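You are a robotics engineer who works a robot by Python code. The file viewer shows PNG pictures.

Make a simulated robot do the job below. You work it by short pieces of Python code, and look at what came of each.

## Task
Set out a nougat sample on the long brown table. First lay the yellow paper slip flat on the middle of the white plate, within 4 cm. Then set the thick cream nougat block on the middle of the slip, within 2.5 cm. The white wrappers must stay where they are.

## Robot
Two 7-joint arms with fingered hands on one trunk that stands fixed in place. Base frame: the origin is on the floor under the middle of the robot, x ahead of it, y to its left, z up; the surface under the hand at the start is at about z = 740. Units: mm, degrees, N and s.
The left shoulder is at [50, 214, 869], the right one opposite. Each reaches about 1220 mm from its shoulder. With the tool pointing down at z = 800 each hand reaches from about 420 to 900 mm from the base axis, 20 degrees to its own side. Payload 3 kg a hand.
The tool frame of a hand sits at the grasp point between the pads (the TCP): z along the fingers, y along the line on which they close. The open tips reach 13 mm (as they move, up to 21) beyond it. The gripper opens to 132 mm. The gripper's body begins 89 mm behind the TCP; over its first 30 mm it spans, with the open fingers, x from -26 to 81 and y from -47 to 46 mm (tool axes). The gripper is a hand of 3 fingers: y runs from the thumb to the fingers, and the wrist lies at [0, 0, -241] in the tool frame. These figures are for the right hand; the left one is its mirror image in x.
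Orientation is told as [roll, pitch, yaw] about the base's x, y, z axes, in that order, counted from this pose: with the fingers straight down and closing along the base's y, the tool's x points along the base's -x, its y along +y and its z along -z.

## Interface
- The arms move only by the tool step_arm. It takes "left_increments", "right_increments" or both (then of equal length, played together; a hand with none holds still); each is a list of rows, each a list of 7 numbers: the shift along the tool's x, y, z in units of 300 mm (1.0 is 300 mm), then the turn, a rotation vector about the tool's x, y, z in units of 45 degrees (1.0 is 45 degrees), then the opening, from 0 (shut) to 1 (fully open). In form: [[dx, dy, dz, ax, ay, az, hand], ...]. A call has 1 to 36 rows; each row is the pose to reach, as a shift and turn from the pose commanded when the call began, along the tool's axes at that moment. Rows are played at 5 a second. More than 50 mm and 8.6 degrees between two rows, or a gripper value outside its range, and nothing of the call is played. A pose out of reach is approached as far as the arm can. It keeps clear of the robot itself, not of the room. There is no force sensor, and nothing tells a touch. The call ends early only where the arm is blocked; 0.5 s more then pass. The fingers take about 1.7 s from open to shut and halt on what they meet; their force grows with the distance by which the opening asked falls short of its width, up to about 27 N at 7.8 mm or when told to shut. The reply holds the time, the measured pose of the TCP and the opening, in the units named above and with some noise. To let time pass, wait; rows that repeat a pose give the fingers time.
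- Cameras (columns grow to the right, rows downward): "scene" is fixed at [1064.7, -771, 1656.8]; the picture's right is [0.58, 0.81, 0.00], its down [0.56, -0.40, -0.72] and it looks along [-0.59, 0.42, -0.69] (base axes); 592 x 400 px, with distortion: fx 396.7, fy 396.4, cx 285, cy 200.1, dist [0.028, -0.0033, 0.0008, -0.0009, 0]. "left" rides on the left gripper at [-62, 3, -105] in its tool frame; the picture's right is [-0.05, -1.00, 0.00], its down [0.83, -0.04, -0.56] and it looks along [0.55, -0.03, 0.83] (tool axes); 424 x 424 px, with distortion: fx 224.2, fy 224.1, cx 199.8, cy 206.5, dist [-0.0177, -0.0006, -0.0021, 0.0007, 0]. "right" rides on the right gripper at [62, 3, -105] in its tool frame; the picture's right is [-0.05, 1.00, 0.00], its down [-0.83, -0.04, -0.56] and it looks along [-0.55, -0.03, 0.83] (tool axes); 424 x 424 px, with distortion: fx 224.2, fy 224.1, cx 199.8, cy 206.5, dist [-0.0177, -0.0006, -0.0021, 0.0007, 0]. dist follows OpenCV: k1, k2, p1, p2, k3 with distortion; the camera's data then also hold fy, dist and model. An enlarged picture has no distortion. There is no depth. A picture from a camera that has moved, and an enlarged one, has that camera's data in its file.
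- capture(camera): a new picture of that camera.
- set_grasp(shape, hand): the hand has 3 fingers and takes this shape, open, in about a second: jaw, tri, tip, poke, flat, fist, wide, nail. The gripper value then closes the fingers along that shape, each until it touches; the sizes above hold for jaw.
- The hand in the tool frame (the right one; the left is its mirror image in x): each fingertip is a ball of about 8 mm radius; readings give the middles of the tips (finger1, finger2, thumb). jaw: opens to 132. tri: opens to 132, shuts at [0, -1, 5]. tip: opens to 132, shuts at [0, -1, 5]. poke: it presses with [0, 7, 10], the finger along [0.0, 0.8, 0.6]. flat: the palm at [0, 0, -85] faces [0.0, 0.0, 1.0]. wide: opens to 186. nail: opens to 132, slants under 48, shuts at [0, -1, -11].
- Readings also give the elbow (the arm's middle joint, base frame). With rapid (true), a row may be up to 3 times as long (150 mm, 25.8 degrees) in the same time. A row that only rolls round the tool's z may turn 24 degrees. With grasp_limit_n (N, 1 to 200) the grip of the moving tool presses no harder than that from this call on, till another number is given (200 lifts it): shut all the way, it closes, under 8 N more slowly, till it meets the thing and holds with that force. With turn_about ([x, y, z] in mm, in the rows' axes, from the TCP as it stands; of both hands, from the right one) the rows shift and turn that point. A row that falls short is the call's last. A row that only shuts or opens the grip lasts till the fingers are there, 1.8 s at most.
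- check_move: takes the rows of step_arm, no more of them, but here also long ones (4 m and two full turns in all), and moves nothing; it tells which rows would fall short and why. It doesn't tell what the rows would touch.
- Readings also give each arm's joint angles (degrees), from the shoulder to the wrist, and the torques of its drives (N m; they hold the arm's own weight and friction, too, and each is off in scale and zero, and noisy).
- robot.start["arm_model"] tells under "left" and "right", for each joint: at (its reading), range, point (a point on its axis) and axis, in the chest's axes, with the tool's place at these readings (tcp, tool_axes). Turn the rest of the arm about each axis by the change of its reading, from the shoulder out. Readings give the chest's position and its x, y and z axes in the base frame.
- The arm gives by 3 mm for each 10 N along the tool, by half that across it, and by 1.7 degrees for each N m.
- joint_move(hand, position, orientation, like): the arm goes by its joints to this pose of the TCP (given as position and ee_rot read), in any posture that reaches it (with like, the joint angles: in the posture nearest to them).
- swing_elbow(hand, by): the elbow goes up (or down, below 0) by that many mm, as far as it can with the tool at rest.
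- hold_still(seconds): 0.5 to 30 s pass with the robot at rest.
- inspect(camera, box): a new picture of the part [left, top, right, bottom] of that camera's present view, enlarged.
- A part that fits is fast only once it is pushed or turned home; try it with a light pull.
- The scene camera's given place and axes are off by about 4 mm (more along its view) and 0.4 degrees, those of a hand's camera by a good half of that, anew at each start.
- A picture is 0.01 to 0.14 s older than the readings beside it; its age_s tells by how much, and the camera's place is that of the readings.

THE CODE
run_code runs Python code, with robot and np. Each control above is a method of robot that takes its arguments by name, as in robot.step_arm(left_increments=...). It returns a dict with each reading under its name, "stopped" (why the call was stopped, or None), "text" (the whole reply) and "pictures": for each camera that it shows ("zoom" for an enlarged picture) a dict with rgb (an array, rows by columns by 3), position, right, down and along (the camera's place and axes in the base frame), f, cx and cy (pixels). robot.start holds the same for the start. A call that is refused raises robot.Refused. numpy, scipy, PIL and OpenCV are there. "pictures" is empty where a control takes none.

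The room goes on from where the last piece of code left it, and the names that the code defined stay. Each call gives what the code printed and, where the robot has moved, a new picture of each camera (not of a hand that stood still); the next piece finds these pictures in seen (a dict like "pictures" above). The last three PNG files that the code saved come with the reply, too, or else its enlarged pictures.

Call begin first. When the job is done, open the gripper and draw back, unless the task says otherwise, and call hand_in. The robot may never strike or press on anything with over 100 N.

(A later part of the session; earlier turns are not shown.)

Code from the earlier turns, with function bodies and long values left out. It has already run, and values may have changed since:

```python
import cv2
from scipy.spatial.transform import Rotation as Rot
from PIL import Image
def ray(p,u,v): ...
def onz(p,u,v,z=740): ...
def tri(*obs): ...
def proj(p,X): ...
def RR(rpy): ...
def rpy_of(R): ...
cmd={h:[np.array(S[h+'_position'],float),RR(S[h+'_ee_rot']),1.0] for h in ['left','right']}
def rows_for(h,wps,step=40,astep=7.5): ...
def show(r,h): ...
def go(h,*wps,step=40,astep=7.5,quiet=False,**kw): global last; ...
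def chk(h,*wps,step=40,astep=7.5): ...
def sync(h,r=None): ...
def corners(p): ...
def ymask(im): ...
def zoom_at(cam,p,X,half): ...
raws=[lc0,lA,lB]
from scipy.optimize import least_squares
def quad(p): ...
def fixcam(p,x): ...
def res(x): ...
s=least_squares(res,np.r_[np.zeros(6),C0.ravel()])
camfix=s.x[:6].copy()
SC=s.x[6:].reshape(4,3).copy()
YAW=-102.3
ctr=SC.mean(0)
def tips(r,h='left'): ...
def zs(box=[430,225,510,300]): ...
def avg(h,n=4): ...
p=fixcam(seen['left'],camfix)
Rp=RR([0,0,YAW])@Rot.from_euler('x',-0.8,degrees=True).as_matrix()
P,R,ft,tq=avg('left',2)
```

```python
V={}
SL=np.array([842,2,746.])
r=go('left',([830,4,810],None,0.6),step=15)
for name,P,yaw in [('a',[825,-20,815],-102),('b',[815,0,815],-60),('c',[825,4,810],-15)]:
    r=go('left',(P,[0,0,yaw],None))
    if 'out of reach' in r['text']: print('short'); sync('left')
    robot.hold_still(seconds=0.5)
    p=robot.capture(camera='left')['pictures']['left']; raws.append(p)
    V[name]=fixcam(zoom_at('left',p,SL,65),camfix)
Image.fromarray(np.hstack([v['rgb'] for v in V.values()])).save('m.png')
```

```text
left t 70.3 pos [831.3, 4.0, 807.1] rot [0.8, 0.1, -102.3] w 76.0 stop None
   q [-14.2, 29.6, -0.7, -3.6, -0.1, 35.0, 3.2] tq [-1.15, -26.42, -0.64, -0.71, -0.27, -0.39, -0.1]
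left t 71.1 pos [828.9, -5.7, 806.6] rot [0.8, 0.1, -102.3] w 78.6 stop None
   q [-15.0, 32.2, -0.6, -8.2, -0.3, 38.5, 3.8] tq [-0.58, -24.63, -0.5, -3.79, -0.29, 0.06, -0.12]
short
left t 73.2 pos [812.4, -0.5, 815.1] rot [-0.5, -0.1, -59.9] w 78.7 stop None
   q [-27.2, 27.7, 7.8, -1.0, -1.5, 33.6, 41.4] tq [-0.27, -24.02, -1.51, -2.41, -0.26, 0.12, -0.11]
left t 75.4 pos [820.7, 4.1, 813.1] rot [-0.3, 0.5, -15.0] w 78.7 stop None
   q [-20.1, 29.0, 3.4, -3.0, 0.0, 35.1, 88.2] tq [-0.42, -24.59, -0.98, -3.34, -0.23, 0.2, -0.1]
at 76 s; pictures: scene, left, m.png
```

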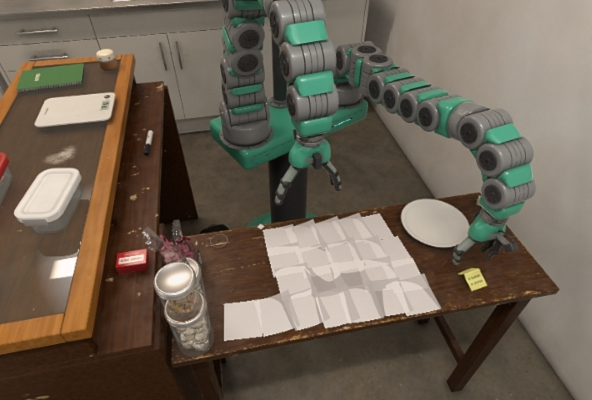

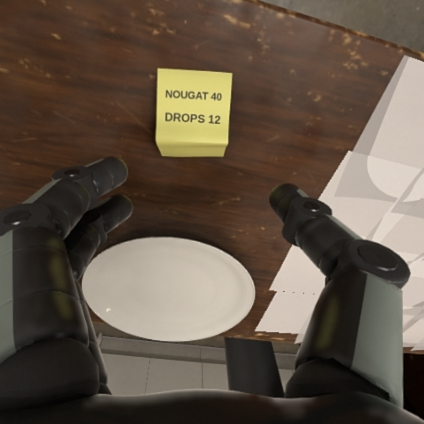

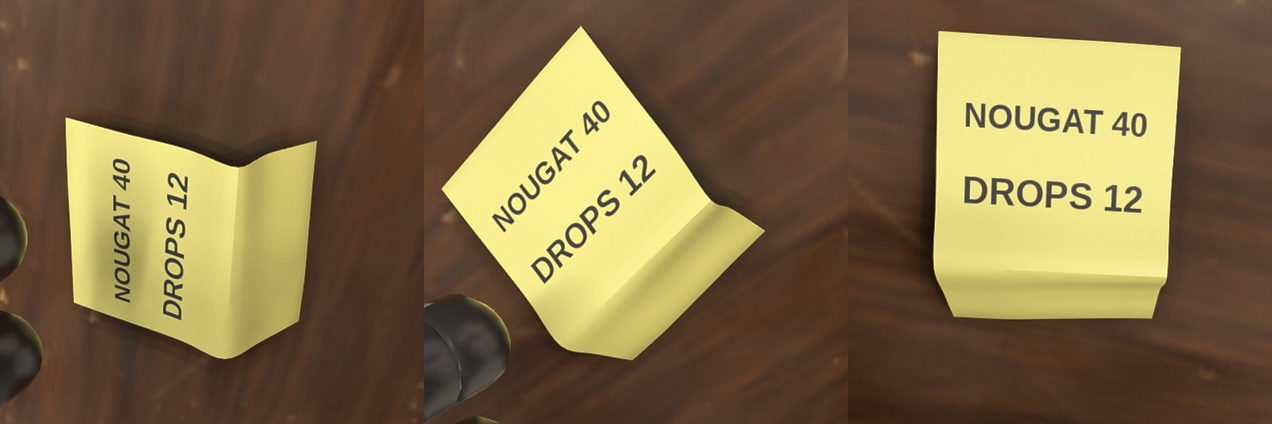

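```python
def res2(x): return np.r_[res(x),(x[6:].reshape(4,3)[:,2].mean()-741.5)/0.3]
s=least_squares(res2,s.x); old=camfix.copy(); camfix=s.x[:6].copy(); print(camfix, s.x[6:].reshape(4,3))
def unfix(p,x):
    A2=np.array([p['right'],p['down'],p['along']]).T
    A=A2@Rot.from_rotvec(np.radians(x[:3])).as_matrix().T
    q=dict(p); q['right'],q['down'],q['along']=A.T; q['position']=np.array(p['position'])-A@x[3:6]; return q
V={k:fixcam(unfix(v,old),camfix) for k,v in V.items()}
pts={'far-R':[(65.5,117),(581-424,26),(1181-848,47)],'far-L':[(74,302),(441-424,189),(938-848,31)],
'near-R':[(317,141),(765-424,230),(1152-848,318)],'near-L':[(299,320),(633-424,360),(954-848,317)],
'ridge-R':[(240,167),(711-424,200),(1167-848,277)],'ridge-L':[(226,358),(562-424,347),(934-848,268)]}
T={}
for k,q in pts.items():
    T[k],e=tri(*[(V[n],*qq) for n,qq in zip('abc',q)]); print(k,T[k],e)
# plate rim
def plate_edge(p):
    im=p['rgb'].astype(float); m=((im.min(2)>105)&(im.max(2)-im.min(2)<45)).astype(np.uint8)
    n,lab=cv2.connectedComponents(cv2.erode(m,np.ones((1,1))))
    u,v=proj(p,[660,95,750]).astype(int)
    k=(lab==lab[v,u]).astype(np.uint8)
    cs,_=cv2.findContours(k,cv2.RETR_EXTERNAL,cv2.CHAIN_APPROX_NONE)
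    return max(cs,key=cv2.contourArea)[:,0].astype(float)[::6]
PE=[]
for p in [raws[0],raws[1],raws[7],raws[-1]]:
    p=fixcam(p,camfix); e=plate_edge(p); e=e[(e.min(1)>2)&(e.max(1)<421)]
    PE.append([ray(p,*q) for q in e]); print(len(e))
def rp(x):
    out=[]
    for rs in PE:
        for o,d in rs:
            X=o+d*(x[2]-o[2])/d[2]; out.append(np.hypot(*(X[:2]-x[:2]))-x[3])
    return np.array(out)
sp=least_squares(rp,[660,95,755,100],loss='cauchy',f_scale=1.0); print(sp.x,np.median(abs(sp.fun)))
```

```text
[ 0.05  0.05 -0.07 -0.38 -1.3  -3.39] [[867.38 -26.18 742.03]
 [878.22  22.73 741.81]
 [804.86  38.53 741.06]
 [794.5  -10.19 741.  ]]
far-R [871.7  -28.29 745.6 ] [0.8, 1.0, 0.7]
far-L [884.52  19.08 746.01] [0.9, 1.1, 0.8]
near-R [815.43 -13.83 745.33] [0.9, 0.9, 0.9]
near-L [825.96  34.09 745.43] [0.8, 1.1, 0.9]
ridge-R [832.32 -17.57 766.02] [1.0, 1.0, 0.9]
ridge-L [844.25  30.03 765.61] [0.8, 1.1, 0.9]
52
66
67
68
[658.79  75.13 761.18  99.5 ] 0.6744091257975242
at 76 s; pictures: none, as the robot has not moved
```

```python
def settle(h,P,Rt,n=2,tol=0.7):
    Rt=Rt if np.shape(Rt)==(3,3) else RR(Rt)
    for i in range(n):
        r=robot.hold_still(seconds=0.5); sync(h,r)
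        e=np.linalg.norm(cmd[h][0]-P); a=np.degrees(Rot.from_matrix(cmd[h][1].T@Rt).magnitude())
        if e<tol and a<0.4: break
        r=go(h,(P,Rt,None),step=10,quiet=True)
        if 'out of reach' in r['text']: print('short')
    r=robot.hold_still(seconds=0.5); show(r,h); return r
sync('left')
G=np.array([842.2,5.2,763])
chk('left',([830,5,790],[0,0,-14],0.52),([842.2,5.2,778],None,None),(G,None,None),step=10)
r=go('left',([830,5,790],[0,0,-14],0.52),([841,5.2,776],None,None),step=10)
r=settle('left',np.array([842.2,5.2,772]),[0,0,-14])
def zl(box=[110,90,290,270]): return robot.inspect(camera='left',box=box)['pictures']['zoom']
h=zl(); zz=zs([445,245,495,295])
```

```text
left hand would fall short: row 4, 5, 6, 7 (row 4: the arm can't take that pose from this posture; short by 9.0 mm and 0.0 degrees; no clear posture reaches the last pose from here; it does with the tool turned by [8.0, -13.0, 0.0] degrees about the base axes)
left fingertips at the last pose, as now bent (base frame): [[867.0, 48.0, 757.0], [844.0, 53.0, 757.0], [833.0, -42.0, 758.0]]
left t 76.9 pos [831.9, 5.8, 789.0] rot [0.0, -0.2, -14.0] w 68.8 stop None
   q [-16.3, 31.0, 0.9, -5.1, 0.1, 35.8, 90.5] tq [-0.68, -25.51, -0.37, -3.85, -0.21, 0.17, -0.09]
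short
short
left t 79.5 pos [830.3, 5.3, 784.2] rot [0.0, -0.2, -14.0] w 68.8 stop None
   q [-16.4, 30.7, 1.0, -4.5, 0.1, 35.2, 90.4] tq [-0.17, -25.21, -0.82, -2.69, -0.27, 0.02, -0.08]
at 80 s; pictures: scene, left, 144_zoom.png, 145_zoom.png
```

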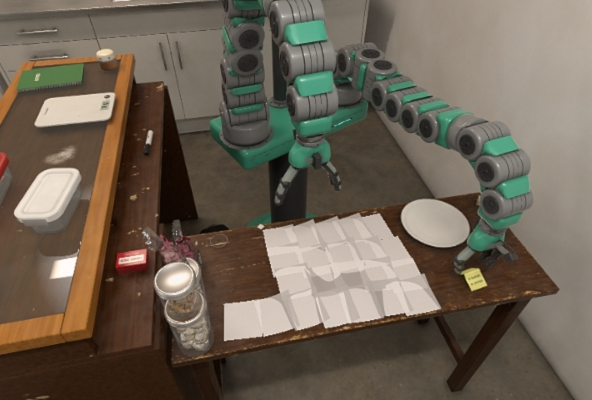

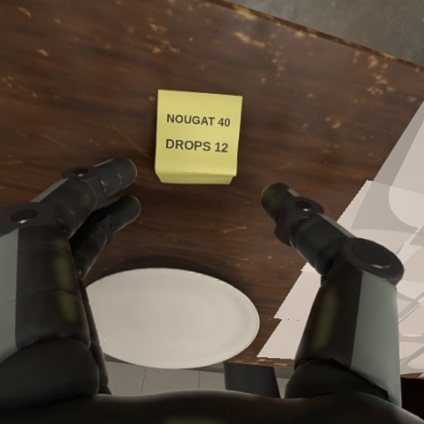

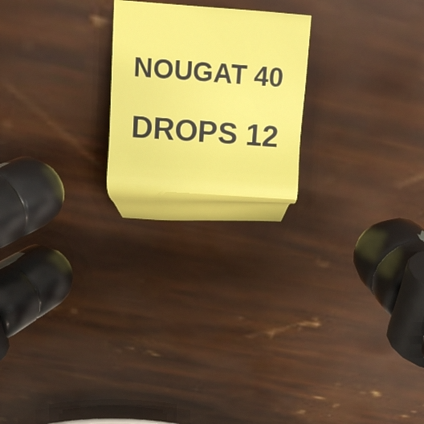

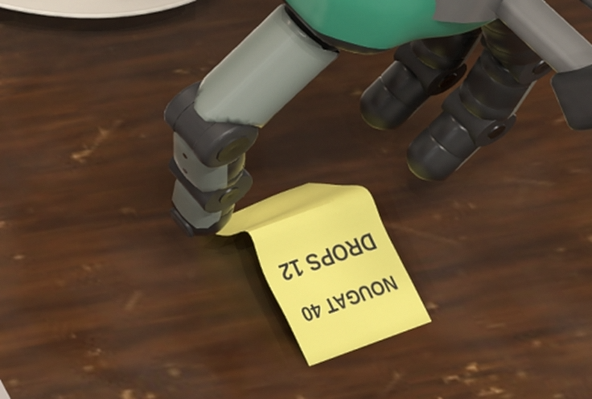

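```python
sync('left')
RG=[0,-6,-14]
r=go('left',([832,5,786],RG,None),([841,5.2,778],None,None),step=10)
r=settle('left',np.array([841.5,5.2,772]),RG)
print(tips(r))
h=zl(); zz=zs([445,245,495,295])
```

```text
left t 80.8 pos [841.4, 4.9, 778.9] rot [0.2, -6.0, -14.0] w 68.8 stop None
   q [-26.0, 27.2, 7.6, 1.9, -2.1, 28.2, 87.0] tq [-1.01, -23.81, -1.52, -5.07, -0.29, 0.32, -0.03]
left t 83.4 pos [840.9, 4.9, 773.9] rot [0.1, -5.9, -14.0] w 68.8 stop None
   q [-26.1, 27.2, 7.7, 2.2, -2.1, 27.8, 87.0] tq [-0.64, -24.62, -1.18, -2.38, -0.25, -0.06, -0.03]
[[863.19  43.46 769.72]
 [839.82  48.57 767.55]
 [830.16 -36.63 769.76]]
at 83 s; pictures: scene, left, 153_zoom.png, 154_zoom.png
```

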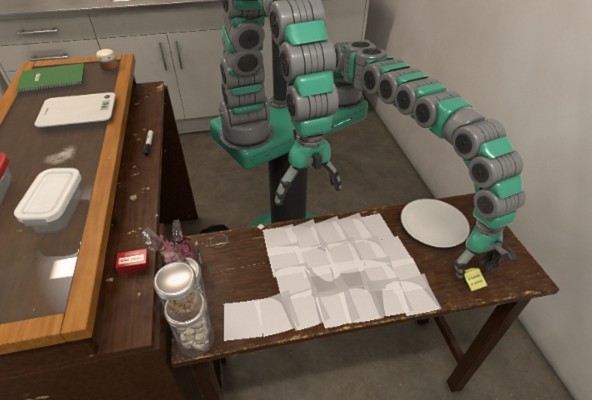

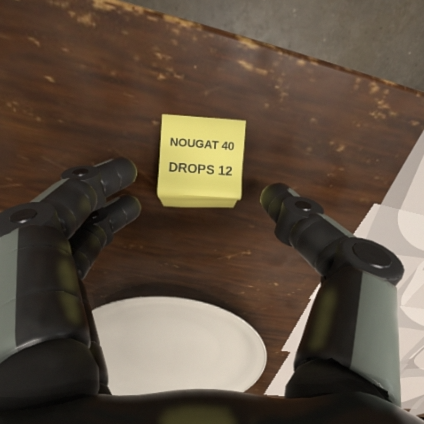

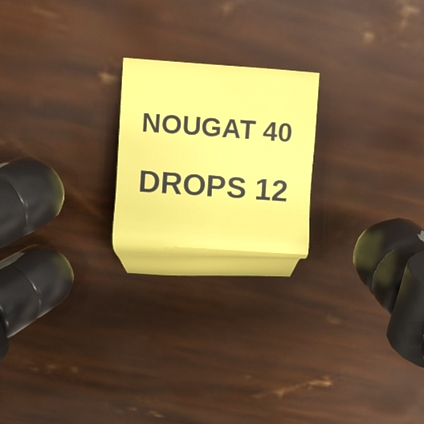

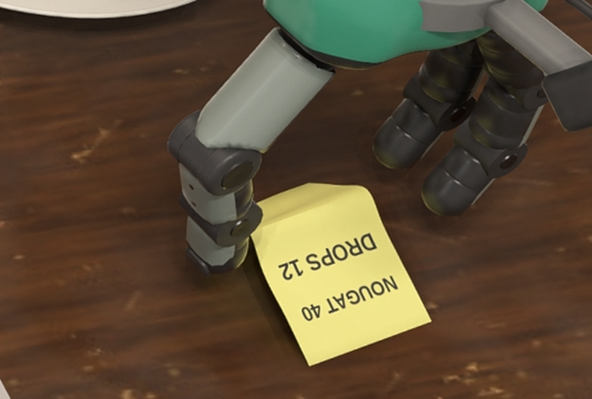

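```python
r=go('left',([841.5,5.2,761],None,None),step=5)
r=settle('left',np.array([841.5,5.2,761.5]),RG,n=1)
r=go('left',(None,None,53/132,4),grasp_limit_n=1.5)
r=robot.hold_still(seconds=0.5); print(r['left_width'],r['left_fingertips'],tips(r))
h=zl(); zz=zs([445,245,495,295])
```

```text
left t 84.4 pos [841.6, 7.2, 763.2] rot [0.1, -5.9, -14.0] w 68.8 stop None
   q [-26.1, 27.4, 7.7, 2.3, -1.9, 27.5, 86.9] tq [-1.15, -24.62, -1.75, -3.32, -0.26, 0.02, -0.07]
left t 86.0 pos [841.6, 3.6, 762.0] rot [0.1, -5.9, -14.0] w 68.8 stop None
   q [-26.1, 27.6, 7.6, 2.1, -1.8, 27.6, 87.1] tq [-0.37, -24.42, -1.29, -2.93, -0.25, -0.05, -0.08]
left t 88.1 pos [841.7, 3.6, 762.0] rot [0.1, -5.9, -14.0] w 53.6 stop None
   q [-26.1, 27.6, 7.6, 2.1, -1.8, 27.6, 87.1] tq [-0.23, -24.56, -1.14, -2.86, -0.29, -0.03, -0.05]
53.4 [[-12.1, 34.8, 5.9], [12.5, 35.3, 5.9], [0.0, -35.5, 4.7]] [[862.28  34.22 757.44]
 [838.66  40.62 754.91]
 [833.49 -31.06 757.26]]
at 89 s; pictures: scene, left, 162_zoom.png, 163_zoom.png
```

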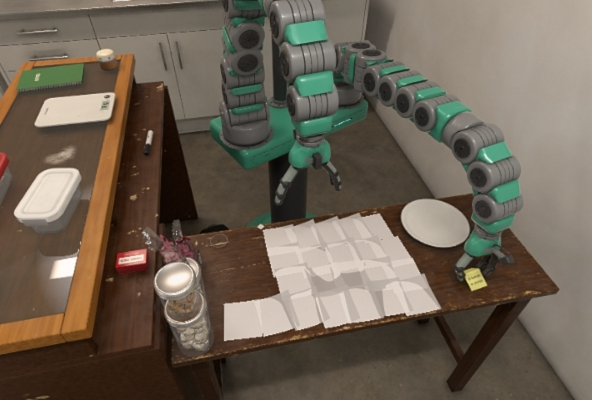

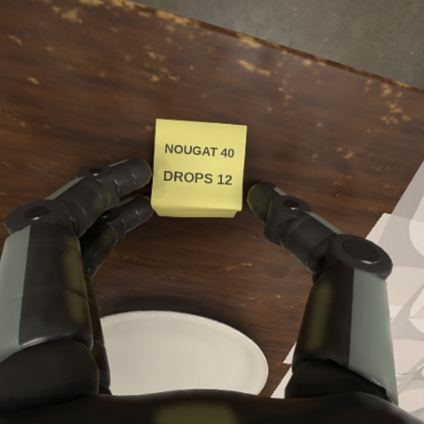

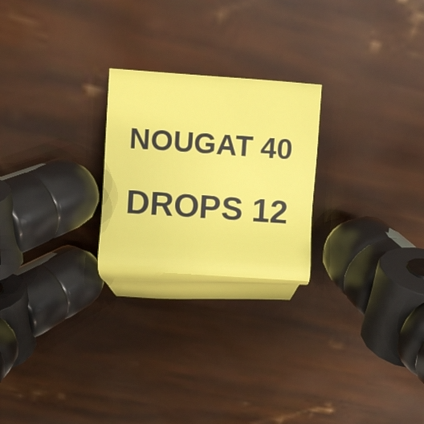

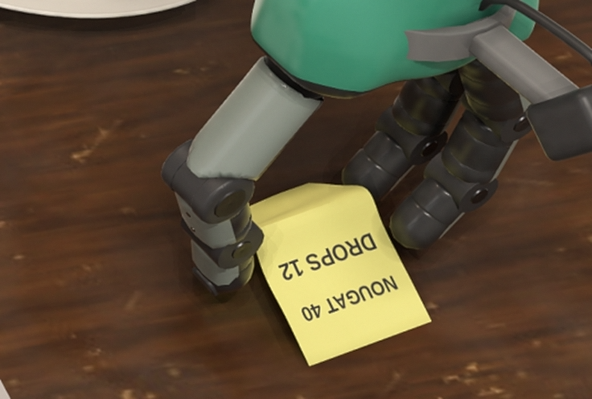

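```python
r=go('left',(None,None,46.5/132,1),grasp_limit_n=1.5)
r=robot.hold_still(seconds=1.0); print(r['left_width'],r['left_fingertips'],tips(r))
h=zl(); zz=zs([445,245,495,295])
```

```text
left t 89.5 pos [841.6, 3.6, 762.0] rot [0.1, -5.9, -14.0] w 45.4 stop None
   q [-26.1, 27.6, 7.6, 2.1, -1.8, 27.6, 87.1] tq [-0.46, -24.6, -1.5, -2.66, -0.29, -0.07, -0.08]
42.9 [[-12.1, 30.1, 4.2], [12.7, 29.8, 5.4], [-0.3, -30.8, 4.2]] [[860.98  29.7  759.12]
 [837.09  35.35 755.37]
 [834.86 -26.56 757.8 ]]
at 91 s; pictures: scene, left, 167_zoom.png, 168_zoom.png
```

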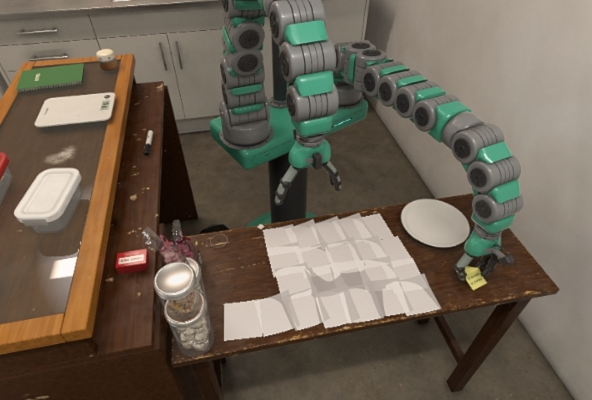

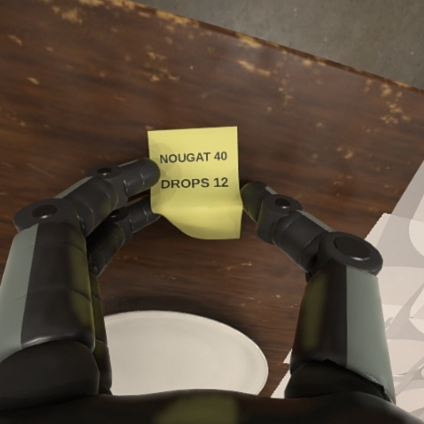

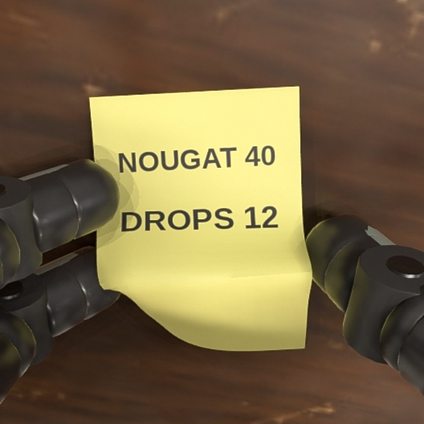

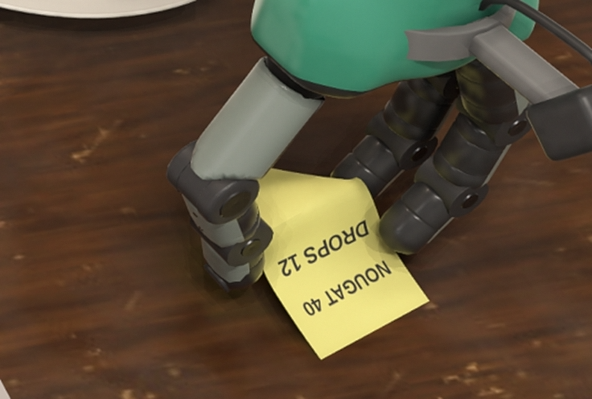

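```python
r=go('left',([838,5.2,787],None,None),step=4)
r=robot.hold_still(seconds=1.0); print(r['left_width'],r['left_fingertips'],tips(r))
h=zl(); zz=zs([445,240,495,295])
```

```text
left t 92.5 pos [837.6, 3.2, 786.5] rot [0.1, -5.9, -14.0] w 45.1 stop None
   q [-26.2, 26.6, 7.6, 2.5, -2.5, 27.9, 87.3] tq [-0.23, -24.54, -1.64, -2.36, -0.16, -0.13, -0.12]
45.5 [[-13.2, 31.3, 5.3], [12.3, 30.8, 5.4], [-0.1, -32.1, 4.0]] [[858.34  30.27 782.44]
 [833.62  35.92 779.72]
 [830.24 -28.06 782.28]]
at 94 s; pictures: scene, left, 172_zoom.png, 173_zoom.png
```

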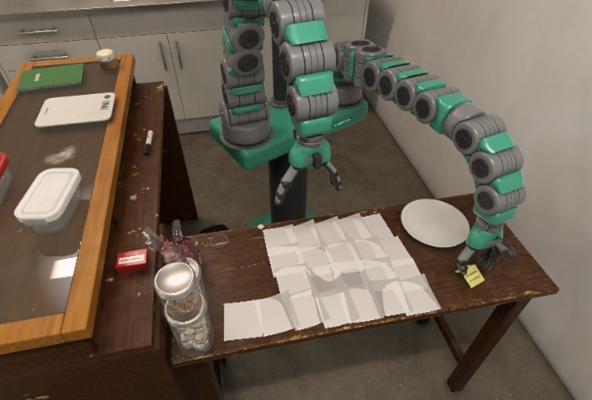

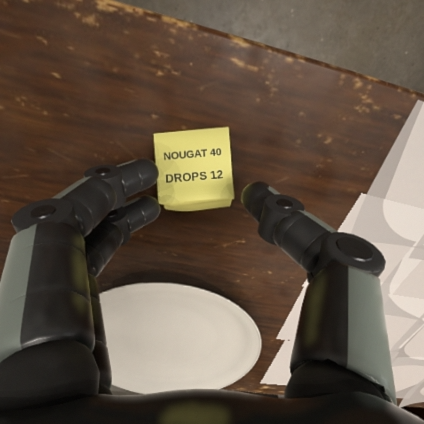

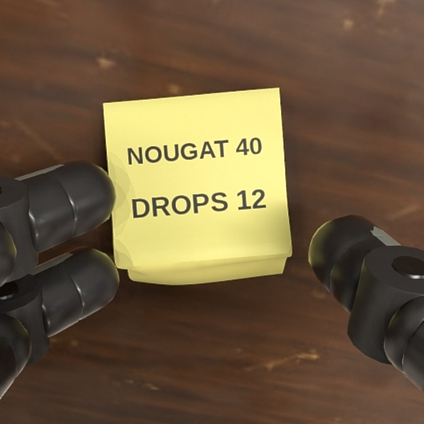

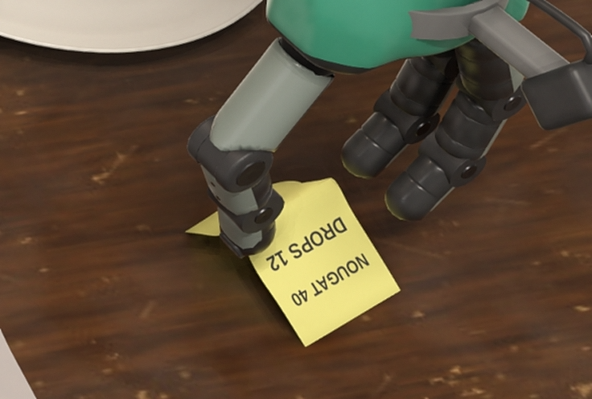

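```python
def lean(yaw,a,az=-14):
    # tool down with given yaw, then leaned by a deg toward azimuth az
    ax=np.array([np.sin(np.radians(az)),-np.cos(np.radians(az)),0])
    return Rot.from_rotvec(ax*np.radians(a)).as_matrix()@RR([0,0,yaw])
def look(P,Rt,X,half=65,g=None):
    r=go('left',(P,Rt,g),quiet=True)
    if 'out of reach' in r['text']: print('short'); sync('left')
    robot.hold_still(seconds=0.5)
    p=robot.capture(camera='left')['pictures']['left']
    return fixcam(zoom_at('left',p,X,half),camfix)
def strip(vs,name='m.png'): Image.fromarray(np.hstack([v['rgb'] for v in vs])).save(name)
SL=np.array([838,2,748.])
V=[look([825,4,805],lean(-15,5),SL,g=0.6),look([820,0,805],lean(-60,5),SL),look([825,-5,805],lean(-100,5),SL)]
strip(V)
```

```text
at 99 s; pictures: scene, left, m.png
```

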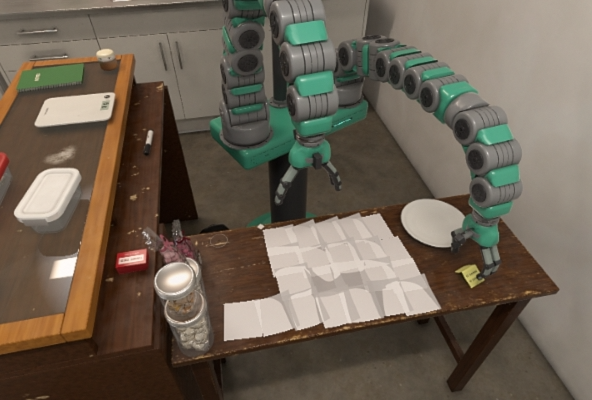

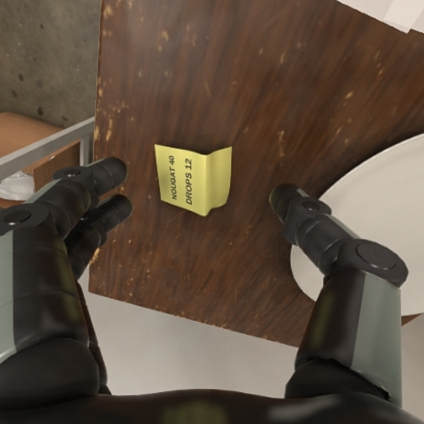

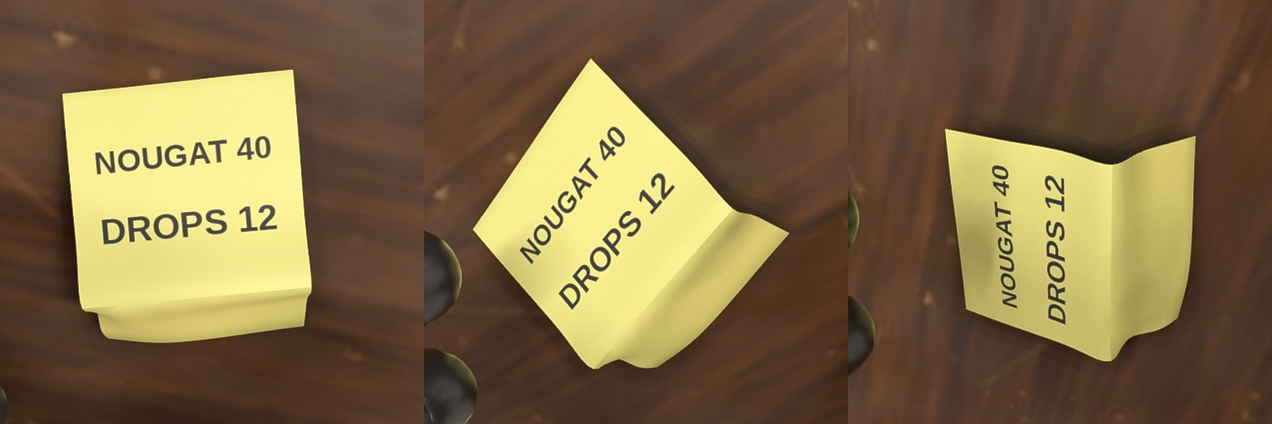

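```python
def tri3(V,pts):
    T={}
    for k,q in pts.items():
        T[k],e=tri(*[(V[i],qq[0]-424*i,qq[1]) for i,qq in enumerate(q) if qq is not None]); print(k,T[k],e)
    return T
T=tri3(V,{'far-R':[(293,69),(591,58),(945,128)],'far-L':[(62,94),(473,229),(967,310)],
'near-R':[(304,326),(789,233),(1196,136)],'near-L':[(107,338),(652,368),(1177,319)],
'ridge-R':[(311,289),(732,208),(1113,163)],'ridge-L':[(82,309),(596,369),(1110,361)]})
q=zoom_at('left',seen['left'],SL,45)
zz=zs([450,255,492,295])
```

```text
far-R [865.67 -20.76 739.42] [0.3, 0.4, 0.6]
far-L [871.03  29.93 740.11] [0.4, 0.6, 0.8]
near-R [805.87 -13.89 739.67] [0.5, 0.6, 0.8]
near-L [813.23  36.53 740.28] [0.6, 1.1, 0.9]
ridge-R [823.64 -16.35 761.23] [0.3, 0.8, 0.6]
ridge-L [829.07  33.84 762.22] [0.2, 0.3, 0.5]
at 99 s; pictures: 188_zoom.png, 189_zoom.png
```

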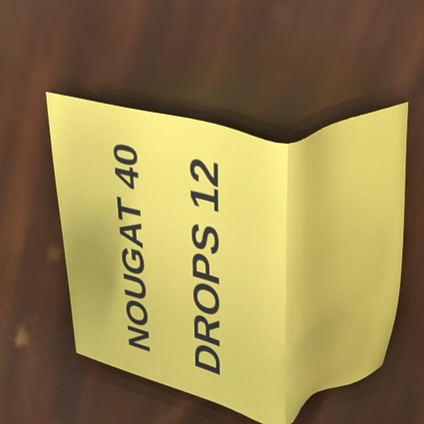

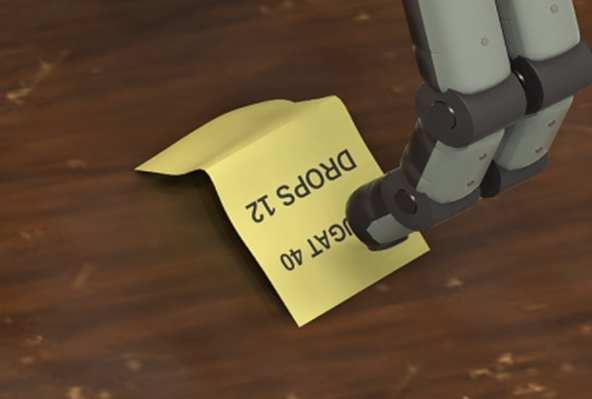

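```python
RP=lean(-96,3,-6)
r=go('left',([826,8.7,800],RP,0.0,8),grasp_limit_n=10)
r=robot.hold_still(seconds=1); print(r['left_fingertips'],r['left_width'])
r=settle('left',np.array([826.4,8.7,780]),RP,n=2)
h=zl()
r=go('left',([827,8.7,774],None,None),([830.5,8.3,769],None,None),([833,8.0,764],None,None),([834.5,7.9,759],None,None),step=2)
r=robot.hold_still(seconds=0.5); show(r,'left')
h=zl(); zz=zs([450,255,492,295])
```

```text
left t 101.0 pos [826.6, 6.8, 799.5] rot [3.5, 0.2, -96.3] w 10.1 stop None
   q [-11.1, 26.1, -2.9, 2.7, 0.2, 29.2, 10.5] tq [-0.51, -24.19, -0.27, -2.25, -0.32, -0.11, -0.04]
[[-12.4, 2.8, 4.7], [12.0, 3.2, 4.1], [-0.5, -4.2, 2.9]] 0.0
left t 106.1 pos [827.6, 7.5, 780.7] rot [3.2, -0.1, -95.7] w 0.0 stop None
   q [-11.0, 26.6, -2.7, 2.8, 0.5, 28.6, 10.7] tq [-0.41, -24.92, -0.43, -2.54, -0.23, -0.05, -0.08]
left t 109.7 pos [835.2, 7.0, 759.2] rot [3.2, -0.1, -95.7] w 0.0 stop None
   q [-11.1, 28.0, -2.6, 1.4, 0.1, 29.1, 10.6] tq [0.34, -24.07, -0.77, -4.82, -0.16, 0.35, -0.12]
left t 110.2 pos [835.2, 7.1, 759.2] rot [3.2, -0.1, -95.7] w 0.0 stop None
   q [-11.0, 27.9, -2.6, 1.5, 0.1, 29.1, 10.6] tq [-0.51, -24.99, -0.81, -2.48, -0.24, 0.06, -0.06]
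at 111 s; pictures: scene, left, 197_zoom.png, 200_zoom.png, 201_zoom.png
```

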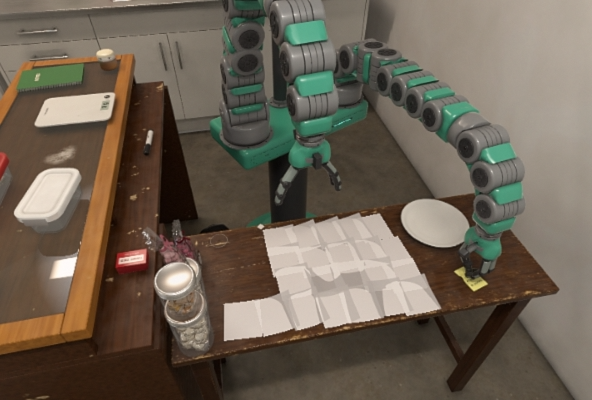

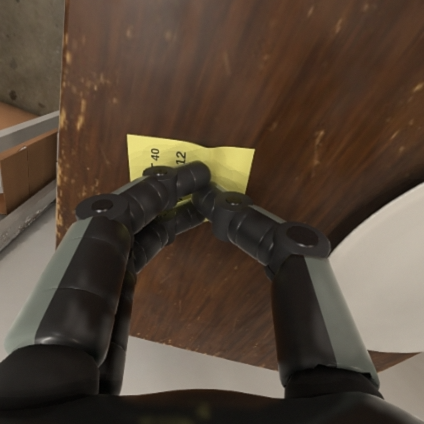

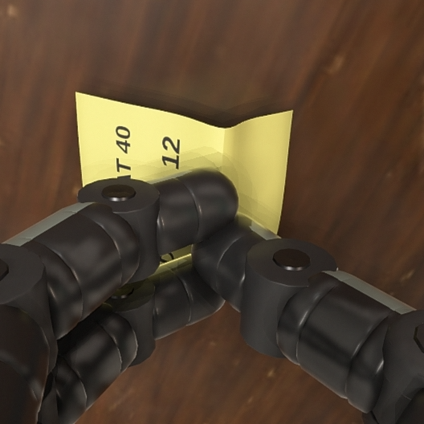

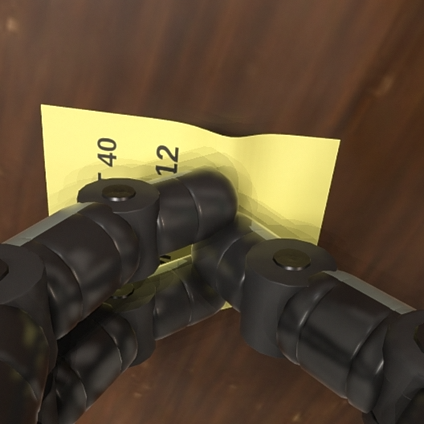

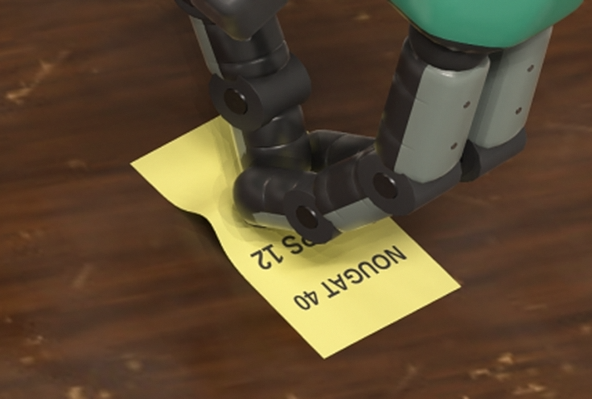

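```python
def press(h,fmax=10,dz=0.8,n=14,verbose=True):
    # lower until the shoulder/elbow torques show a push of about fmax N
    r=robot.hold_still(seconds=0.5); t0=np.array(r[h+'_joint torques']); 
    for i in range(n):
        go(h,(cmd[h][0]-[0,0,dz],None,None),quiet=True)
        r=robot.hold_still(seconds=0.5); d=np.array(r[h+'_joint torques'])-t0
        F=d[1]/(np.hypot(r[h+'_position'][0]-50,r[h+'_position'][1]-214)/1000-0.03)
        if verbose: print(r[h+'_position'],round(F,1),end=' | ')
        if F>fmax: break
    print(); return r
r=press('left',9)
h=zl(); zz=zs([450,255,492,295])
r=go('left',(cmd['left'][0]+[0,0,8],None,None),step=3)
V=[look([828,4,805],lean(-96,5),SL,g=0.6)]
zz=zs([450,255,492,295])
V+=[look([820,0,805],lean(-60,5),SL),look([825,4,805],lean(-15,5),SL)]
strip(V)
zz=zs([450,255,492,295]); Image.fromarray(zz['rgb']).save('s.png')
```

```text
[834.4, 8.1, 757.7] -0.3 | [834.3, 8.1, 757.6] -1.3 | [834.9, 6.5, 757.5] -0.9 | [834.8, 7.1, 756.0] -0.6 | [835.9, 6.8, 755.9] 0.5 | [835.9, 6.8, 755.8] -0.5 | [834.9, 7.9, 753.3] -0.4 | [834.5, 8.1, 752.7] 3.3 | [834.6, 8.1, 752.6] 7.6 | [834.9, 8.1, 752.4] 13.8 | 
left t 121.1 pos [834.2, 7.0, 759.7] rot [3.1, 0.0, -95.8] w 0.0 stop None
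   q [-11.0, 28.0, -2.6, 1.3, 0.1, 29.2, 10.6] tq [-0.5, -24.93, -0.53, -1.88, -0.32, -0.19, -0.12]
at 127 s; pictures: scene, left, m.png, s.png
```

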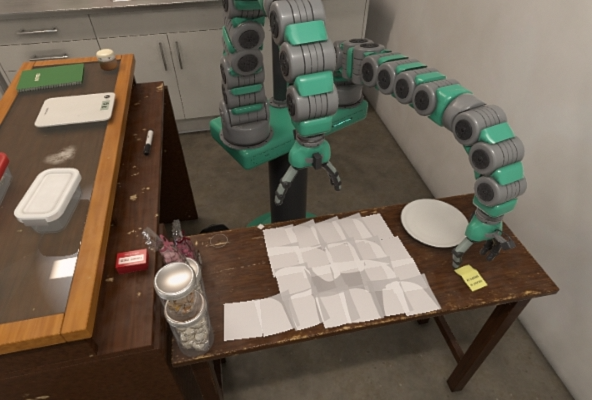

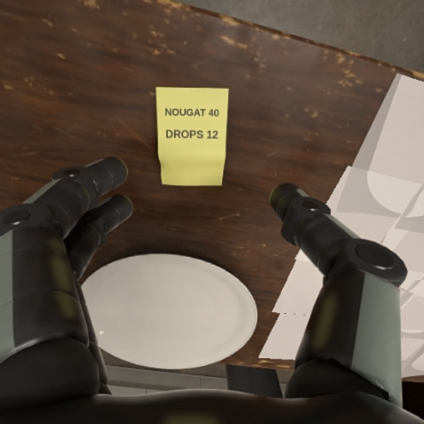

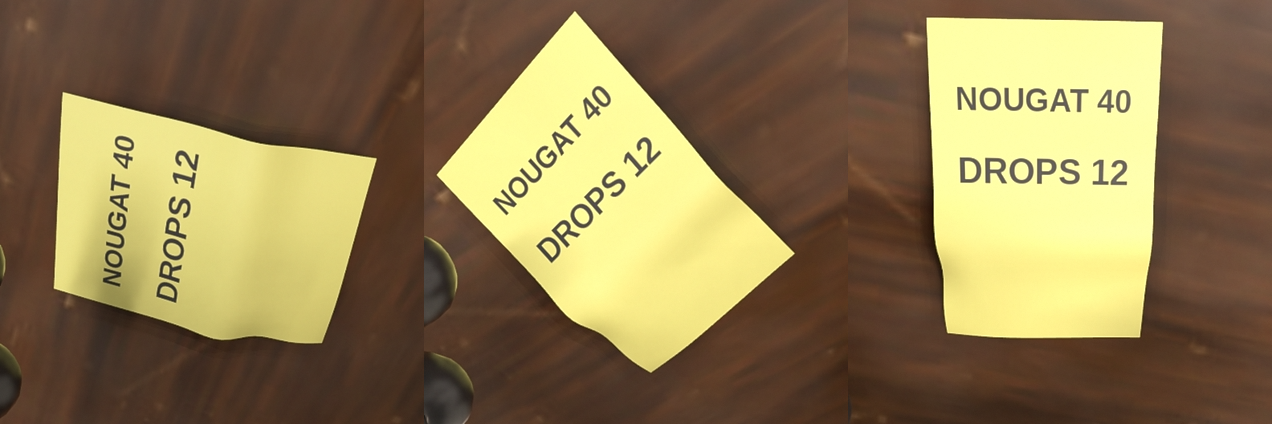

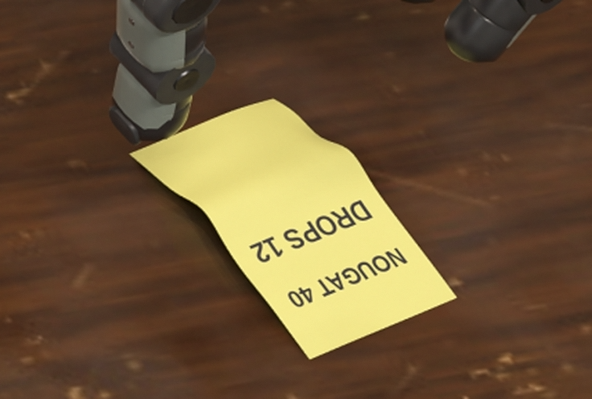

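```python
T=tri3(V,{'far-R':[(62,92),(575,11),(1163,22)],'far-L':[(54,289),(437,175),(926,17)],
'near-R':[(377,158),(795,253),(1140,337)],'near-L':[(322,343),(651,373),(947,333)],
'ridge-R':[(262,144),(722,182),(1152,243)],'ridge-L':[(222,340),(572,320),(935,243)]})
far=(T['far-R']+T['far-L'])/2; near=(T['near-R']+T['near-L'])/2; rid=(T['ridge-R']+T['ridge-L'])/2
u=(far-near);u[2]=0;L=np.linalg.norm(u);u/=L; print(far,near,rid,L,np.degrees(np.arctan2(u[1],u[0])),(rid-near)@u)
```

```text
far-R [873.82 -26.95 738.74] [0.8, 0.1, 1.0]
far-L [885.27  23.28 738.  ] [0.9, 0.2, 1.1]
near-R [801.37 -10.31 738.53] [0.7, 0.2, 0.9]
near-L [813.08  39.73 738.19] [0.5, 0.3, 0.8]
ridge-R [827.76 -16.4  746.2 ] [1.1, 0.5, 1.6]
ridge-L [839.33  33.73 747.05] [0.8, 0.3, 0.9]
[879.55  -1.84 738.37] [807.22  14.71 738.36] [833.54   8.66 746.62] 74.19109261054795 -12.887021372910784 27.00357069388678
at 127 s; pictures: none, as the robot has not moved
```

```python
YAW=-102.9
Rp=RR([0,0,YAW])@Rot.from_euler('x',-1.0,degrees=True).as_matrix()
c=rid+3*u
r=go('left',([825,8,795],Rp,0.235),grasp_limit_n=200)
r=go('left',([c[0],c[1],770],None,None),step=10)
r=settle('left',np.array([c[0],c[1],761]),Rp,n=2)
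r=press('left',5); show(r,'left'); print(tips(r))
h=zl()
r=go('left',(cmd['left'][0]-25*u,None,None),step=2.5)
r=robot.hold_still(seconds=0.5); show(r,'left'); print(tips(r))
h=zl(); zz=zs([445,250,492,295])
```

```text
left t 129.5 pos [827.6, 5.9, 795.6] rot [1.1, 0.1, -102.9] w 29.3 stop None
   q [-8.9, 28.0, -4.1, -0.3, 0.7, 32.1, 4.1] tq [-0.75, -32.08, -0.54, 0.28, -0.18, -0.79, -0.07]
left t 131.2 pos [838.1, 9.5, 772.1] rot [1.1, 0.0, -102.8] w 30.8 stop None
   q [-11.9, 30.9, -1.9, -4.2, -0.3, 34.4, 2.8] tq [-0.34, -25.05, -0.73, -2.63, -0.24, -0.07, -0.05]
left t 134.7 pos [837.4, 7.7, 761.4] rot [1.1, 0.0, -102.8] w 30.9 stop None
   q [-11.5, 30.4, -2.2, -2.8, -0.2, 33.1, 2.9] tq [-0.25, -25.09, -0.6, -2.91, -0.28, 0.03, -0.12]
[837.4, 8.1, 761.1] -0.5 | [837.4, 8.1, 761.1] -0.2 | [837.4, 8.1, 761.1] -0.7 | [838.0, 7.0, 758.9] -0.1 | [837.4, 6.7, 758.1] -0.1 | [837.4, 6.7, 758.1] -0.1 | [836.4, 7.7, 757.2] 0.1 | [838.3, 7.4, 756.6] -0.0 | [837.9, 8.2, 756.0] 1.2 | [837.8, 8.2, 755.8] 5.6 | 
left t 144.7 pos [837.8, 8.2, 755.8] rot [0.9, 0.0, -103.0] w 30.9 stop None
   q [-11.6, 30.7, -2.1, -3.2, -0.2, 33.2, 2.9] tq [-0.23, -20.59, -0.69, 0.25, -0.35, 0.1, -0.12]
[[857.53  -8.98 750.66]
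 [862.28  14.76 750.95]
 [814.3   14.14 751.12]]
left t 147.0 pos [812.5, 13.8, 755.2] rot [0.7, 0.1, -102.9] w 30.3 stop None
   q [-10.8, 26.5, -2.7, 3.9, 1.0, 27.9, 3.1] tq [-0.24, -18.41, -0.84, 1.37, -0.31, 0.87, -0.14]
left t 147.5 pos [812.5, 13.8, 755.1] rot [0.7, 0.1, -102.9] w 30.9 stop None
   q [-10.8, 26.6, -2.7, 3.9, 0.9, 28.0, 3.1] tq [-0.39, -18.05, -0.35, 2.54, -0.33, 0.57, -0.1]
[[832.24  -3.33 749.86]
 [836.96  20.42 750.19]
 [788.44  19.53 749.7 ]]
at 148 s; pictures: scene, left, 270_zoom.png, 273_zoom.png, 274_zoom.png
```

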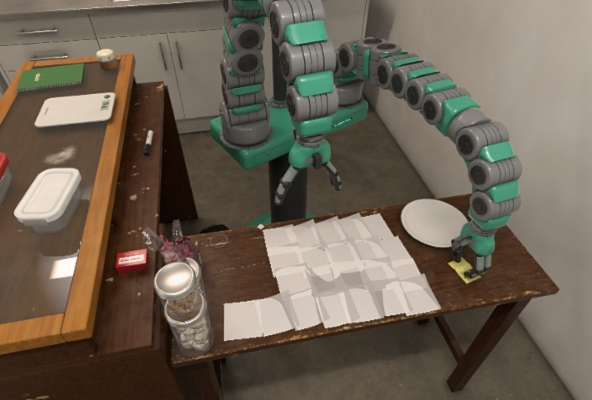

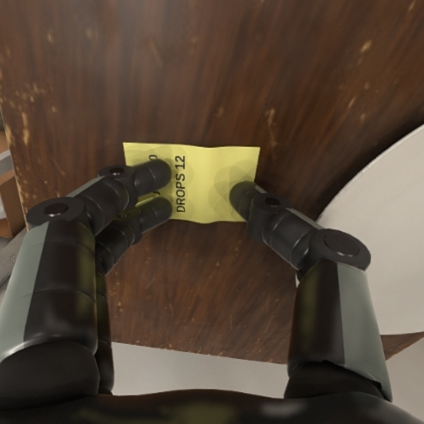

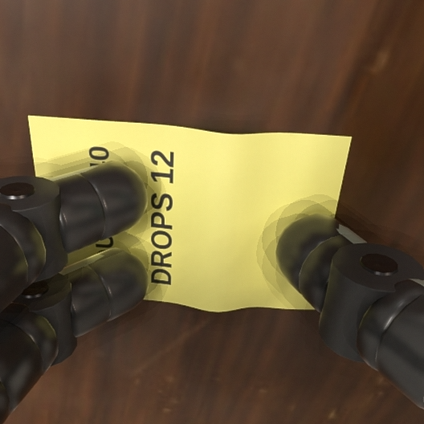

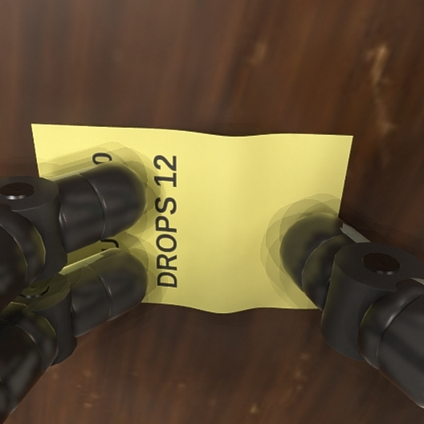

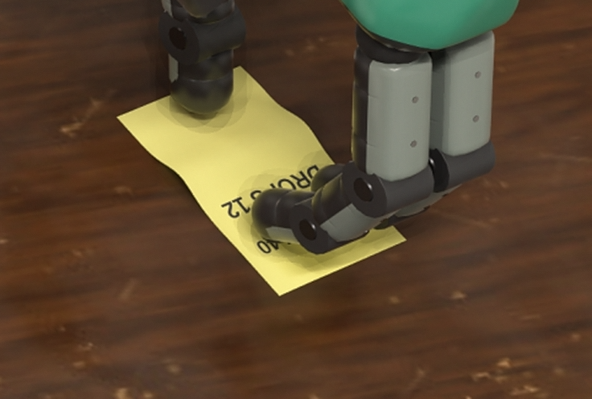

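```python
r=go('left',(cmd['left'][0]+[0,0,0.5]+3*u,None,20/132,3))
r=robot.hold_still(seconds=0.7); show(r,'left'); print(r['left_fingertips'])
h=zl()
r=go('left',(cmd['left'][0]+2*u,None,11/132,2))
r=robot.hold_still(seconds=0.7); show(r,'left'); print(r['left_fingertips'])
h=zl(); zz=zs([445,250,492,295])
```

```text
left t 148.6 pos [814.8, 13.6, 754.2] rot [0.7, 0.1, -102.9] w 16.2 stop None
   q [-10.8, 26.9, -2.7, 3.4, 0.8, 28.3, 3.1] tq [-0.22, -24.12, -0.73, -2.72, -0.19, 0.2, -0.06]
left t 149.4 pos [815.8, 12.6, 754.1] rot [0.8, 0.1, -102.9] w 10.6 stop None
   q [-10.8, 26.9, -2.7, 3.4, 0.8, 28.3, 3.1] tq [-0.44, -24.04, -0.58, -2.24, -0.24, 0.09, -0.12]
[[-11.5, 11.9, 4.1], [12.0, 12.4, 3.9], [-0.1, -11.5, 3.2]]
left t 150.8 pos [816.1, 11.3, 755.2] rot [0.8, 0.1, -102.9] w 10.7 stop None
   q [-10.9, 27.1, -2.7, 3.0, 0.8, 28.6, 3.2] tq [-0.54, -22.97, -0.54, -1.31, -0.16, 0.25, -0.11]
left t 151.6 pos [816.0, 11.3, 755.0] rot [0.8, 0.1, -102.9] w 7.5 stop None
   q [-10.9, 27.1, -2.7, 3.0, 0.8, 28.6, 3.2] tq [-0.45, -24.5, -0.16, -2.06, -0.19, 0.02, -0.11]
[[-12.4, 9.8, 4.3], [11.4, 10.5, 3.8], [0.3, -10.9, 3.1]]
at 152 s; pictures: scene, left, 278_zoom.png, 281_zoom.png, 282_zoom.png
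```

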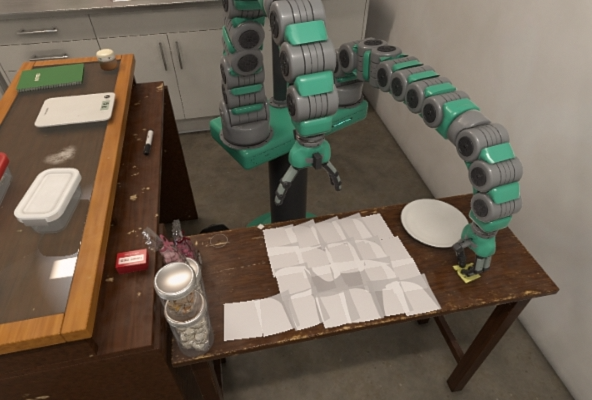

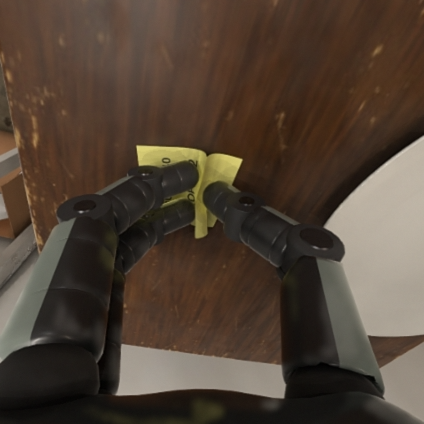

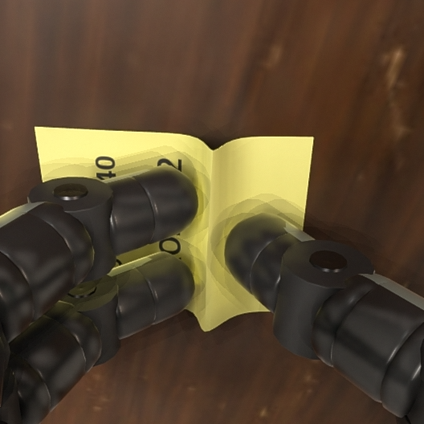

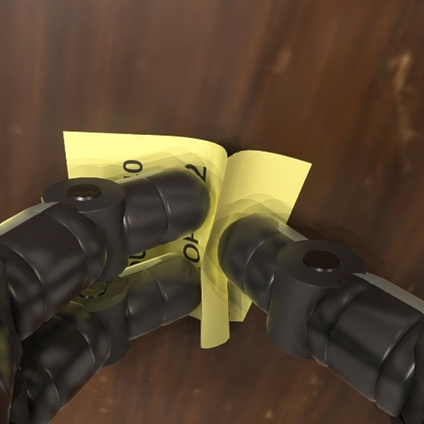

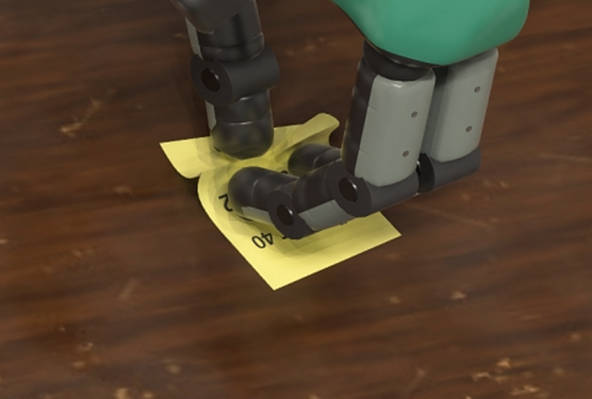

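```python
r=go('left',(cmd['left'][0]+[0,0,1.0],None,4/132,1))
r=robot.hold_still(seconds=0.7); show(r,'left'); print(r['left_fingertips'])
h=zl()
r=go('left',(cmd['left'][0]+[0,0,16],None,None),step=3)
r=robot.hold_still(seconds=0.7); show(r,'left'); print(r['left_fingertips'])
h=zl(); zz=zs([445,245,492,290])
```

```text
left t 152.5 pos [817.7, 11.5, 756.3] rot [0.8, 0.1, -102.9] w 2.9 stop None
   q [-10.9, 27.1, -2.7, 3.0, 0.8, 28.6, 3.2] tq [-0.69, -24.76, -0.98, -2.46, -0.23, 0.05, -0.1]
left t 153.4 pos [817.7, 11.5, 756.4] rot [0.8, 0.1, -102.9] w 0.0 stop None
   q [-10.9, 27.1, -2.7, 3.0, 0.8, 28.6, 3.2] tq [-0.47, -24.12, -0.64, -1.81, -0.3, 0.09, -0.1]
[[-11.5, 5.9, 5.2], [12.1, 6.3, 4.5], [-0.1, -7.2, 4.8]]
left t 155.1 pos [817.8, 11.6, 771.0] rot [0.8, 0.1, -102.9] w 1.0 stop None
   q [-10.8, 26.8, -2.6, 2.7, 0.8, 29.2, 3.1] tq [-0.14, -25.06, -0.58, -2.13, -0.23, -0.09, -0.09]
left t 155.8 pos [817.9, 11.6, 770.9] rot [0.8, 0.1, -102.9] w 1.0 stop None
   q [-10.8, 26.8, -2.6, 2.7, 0.8, 29.2, 3.1] tq [-0.26, -24.68, -0.52, -2.33, -0.26, 0.13, -0.1]
[[-12.3, 6.6, 4.8], [11.8, 6.9, 5.3], [-0.3, -8.9, 4.1]]
at 156 s; pictures: scene, left, 286_zoom.png, 289_zoom.png, 290_zoom.png
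```

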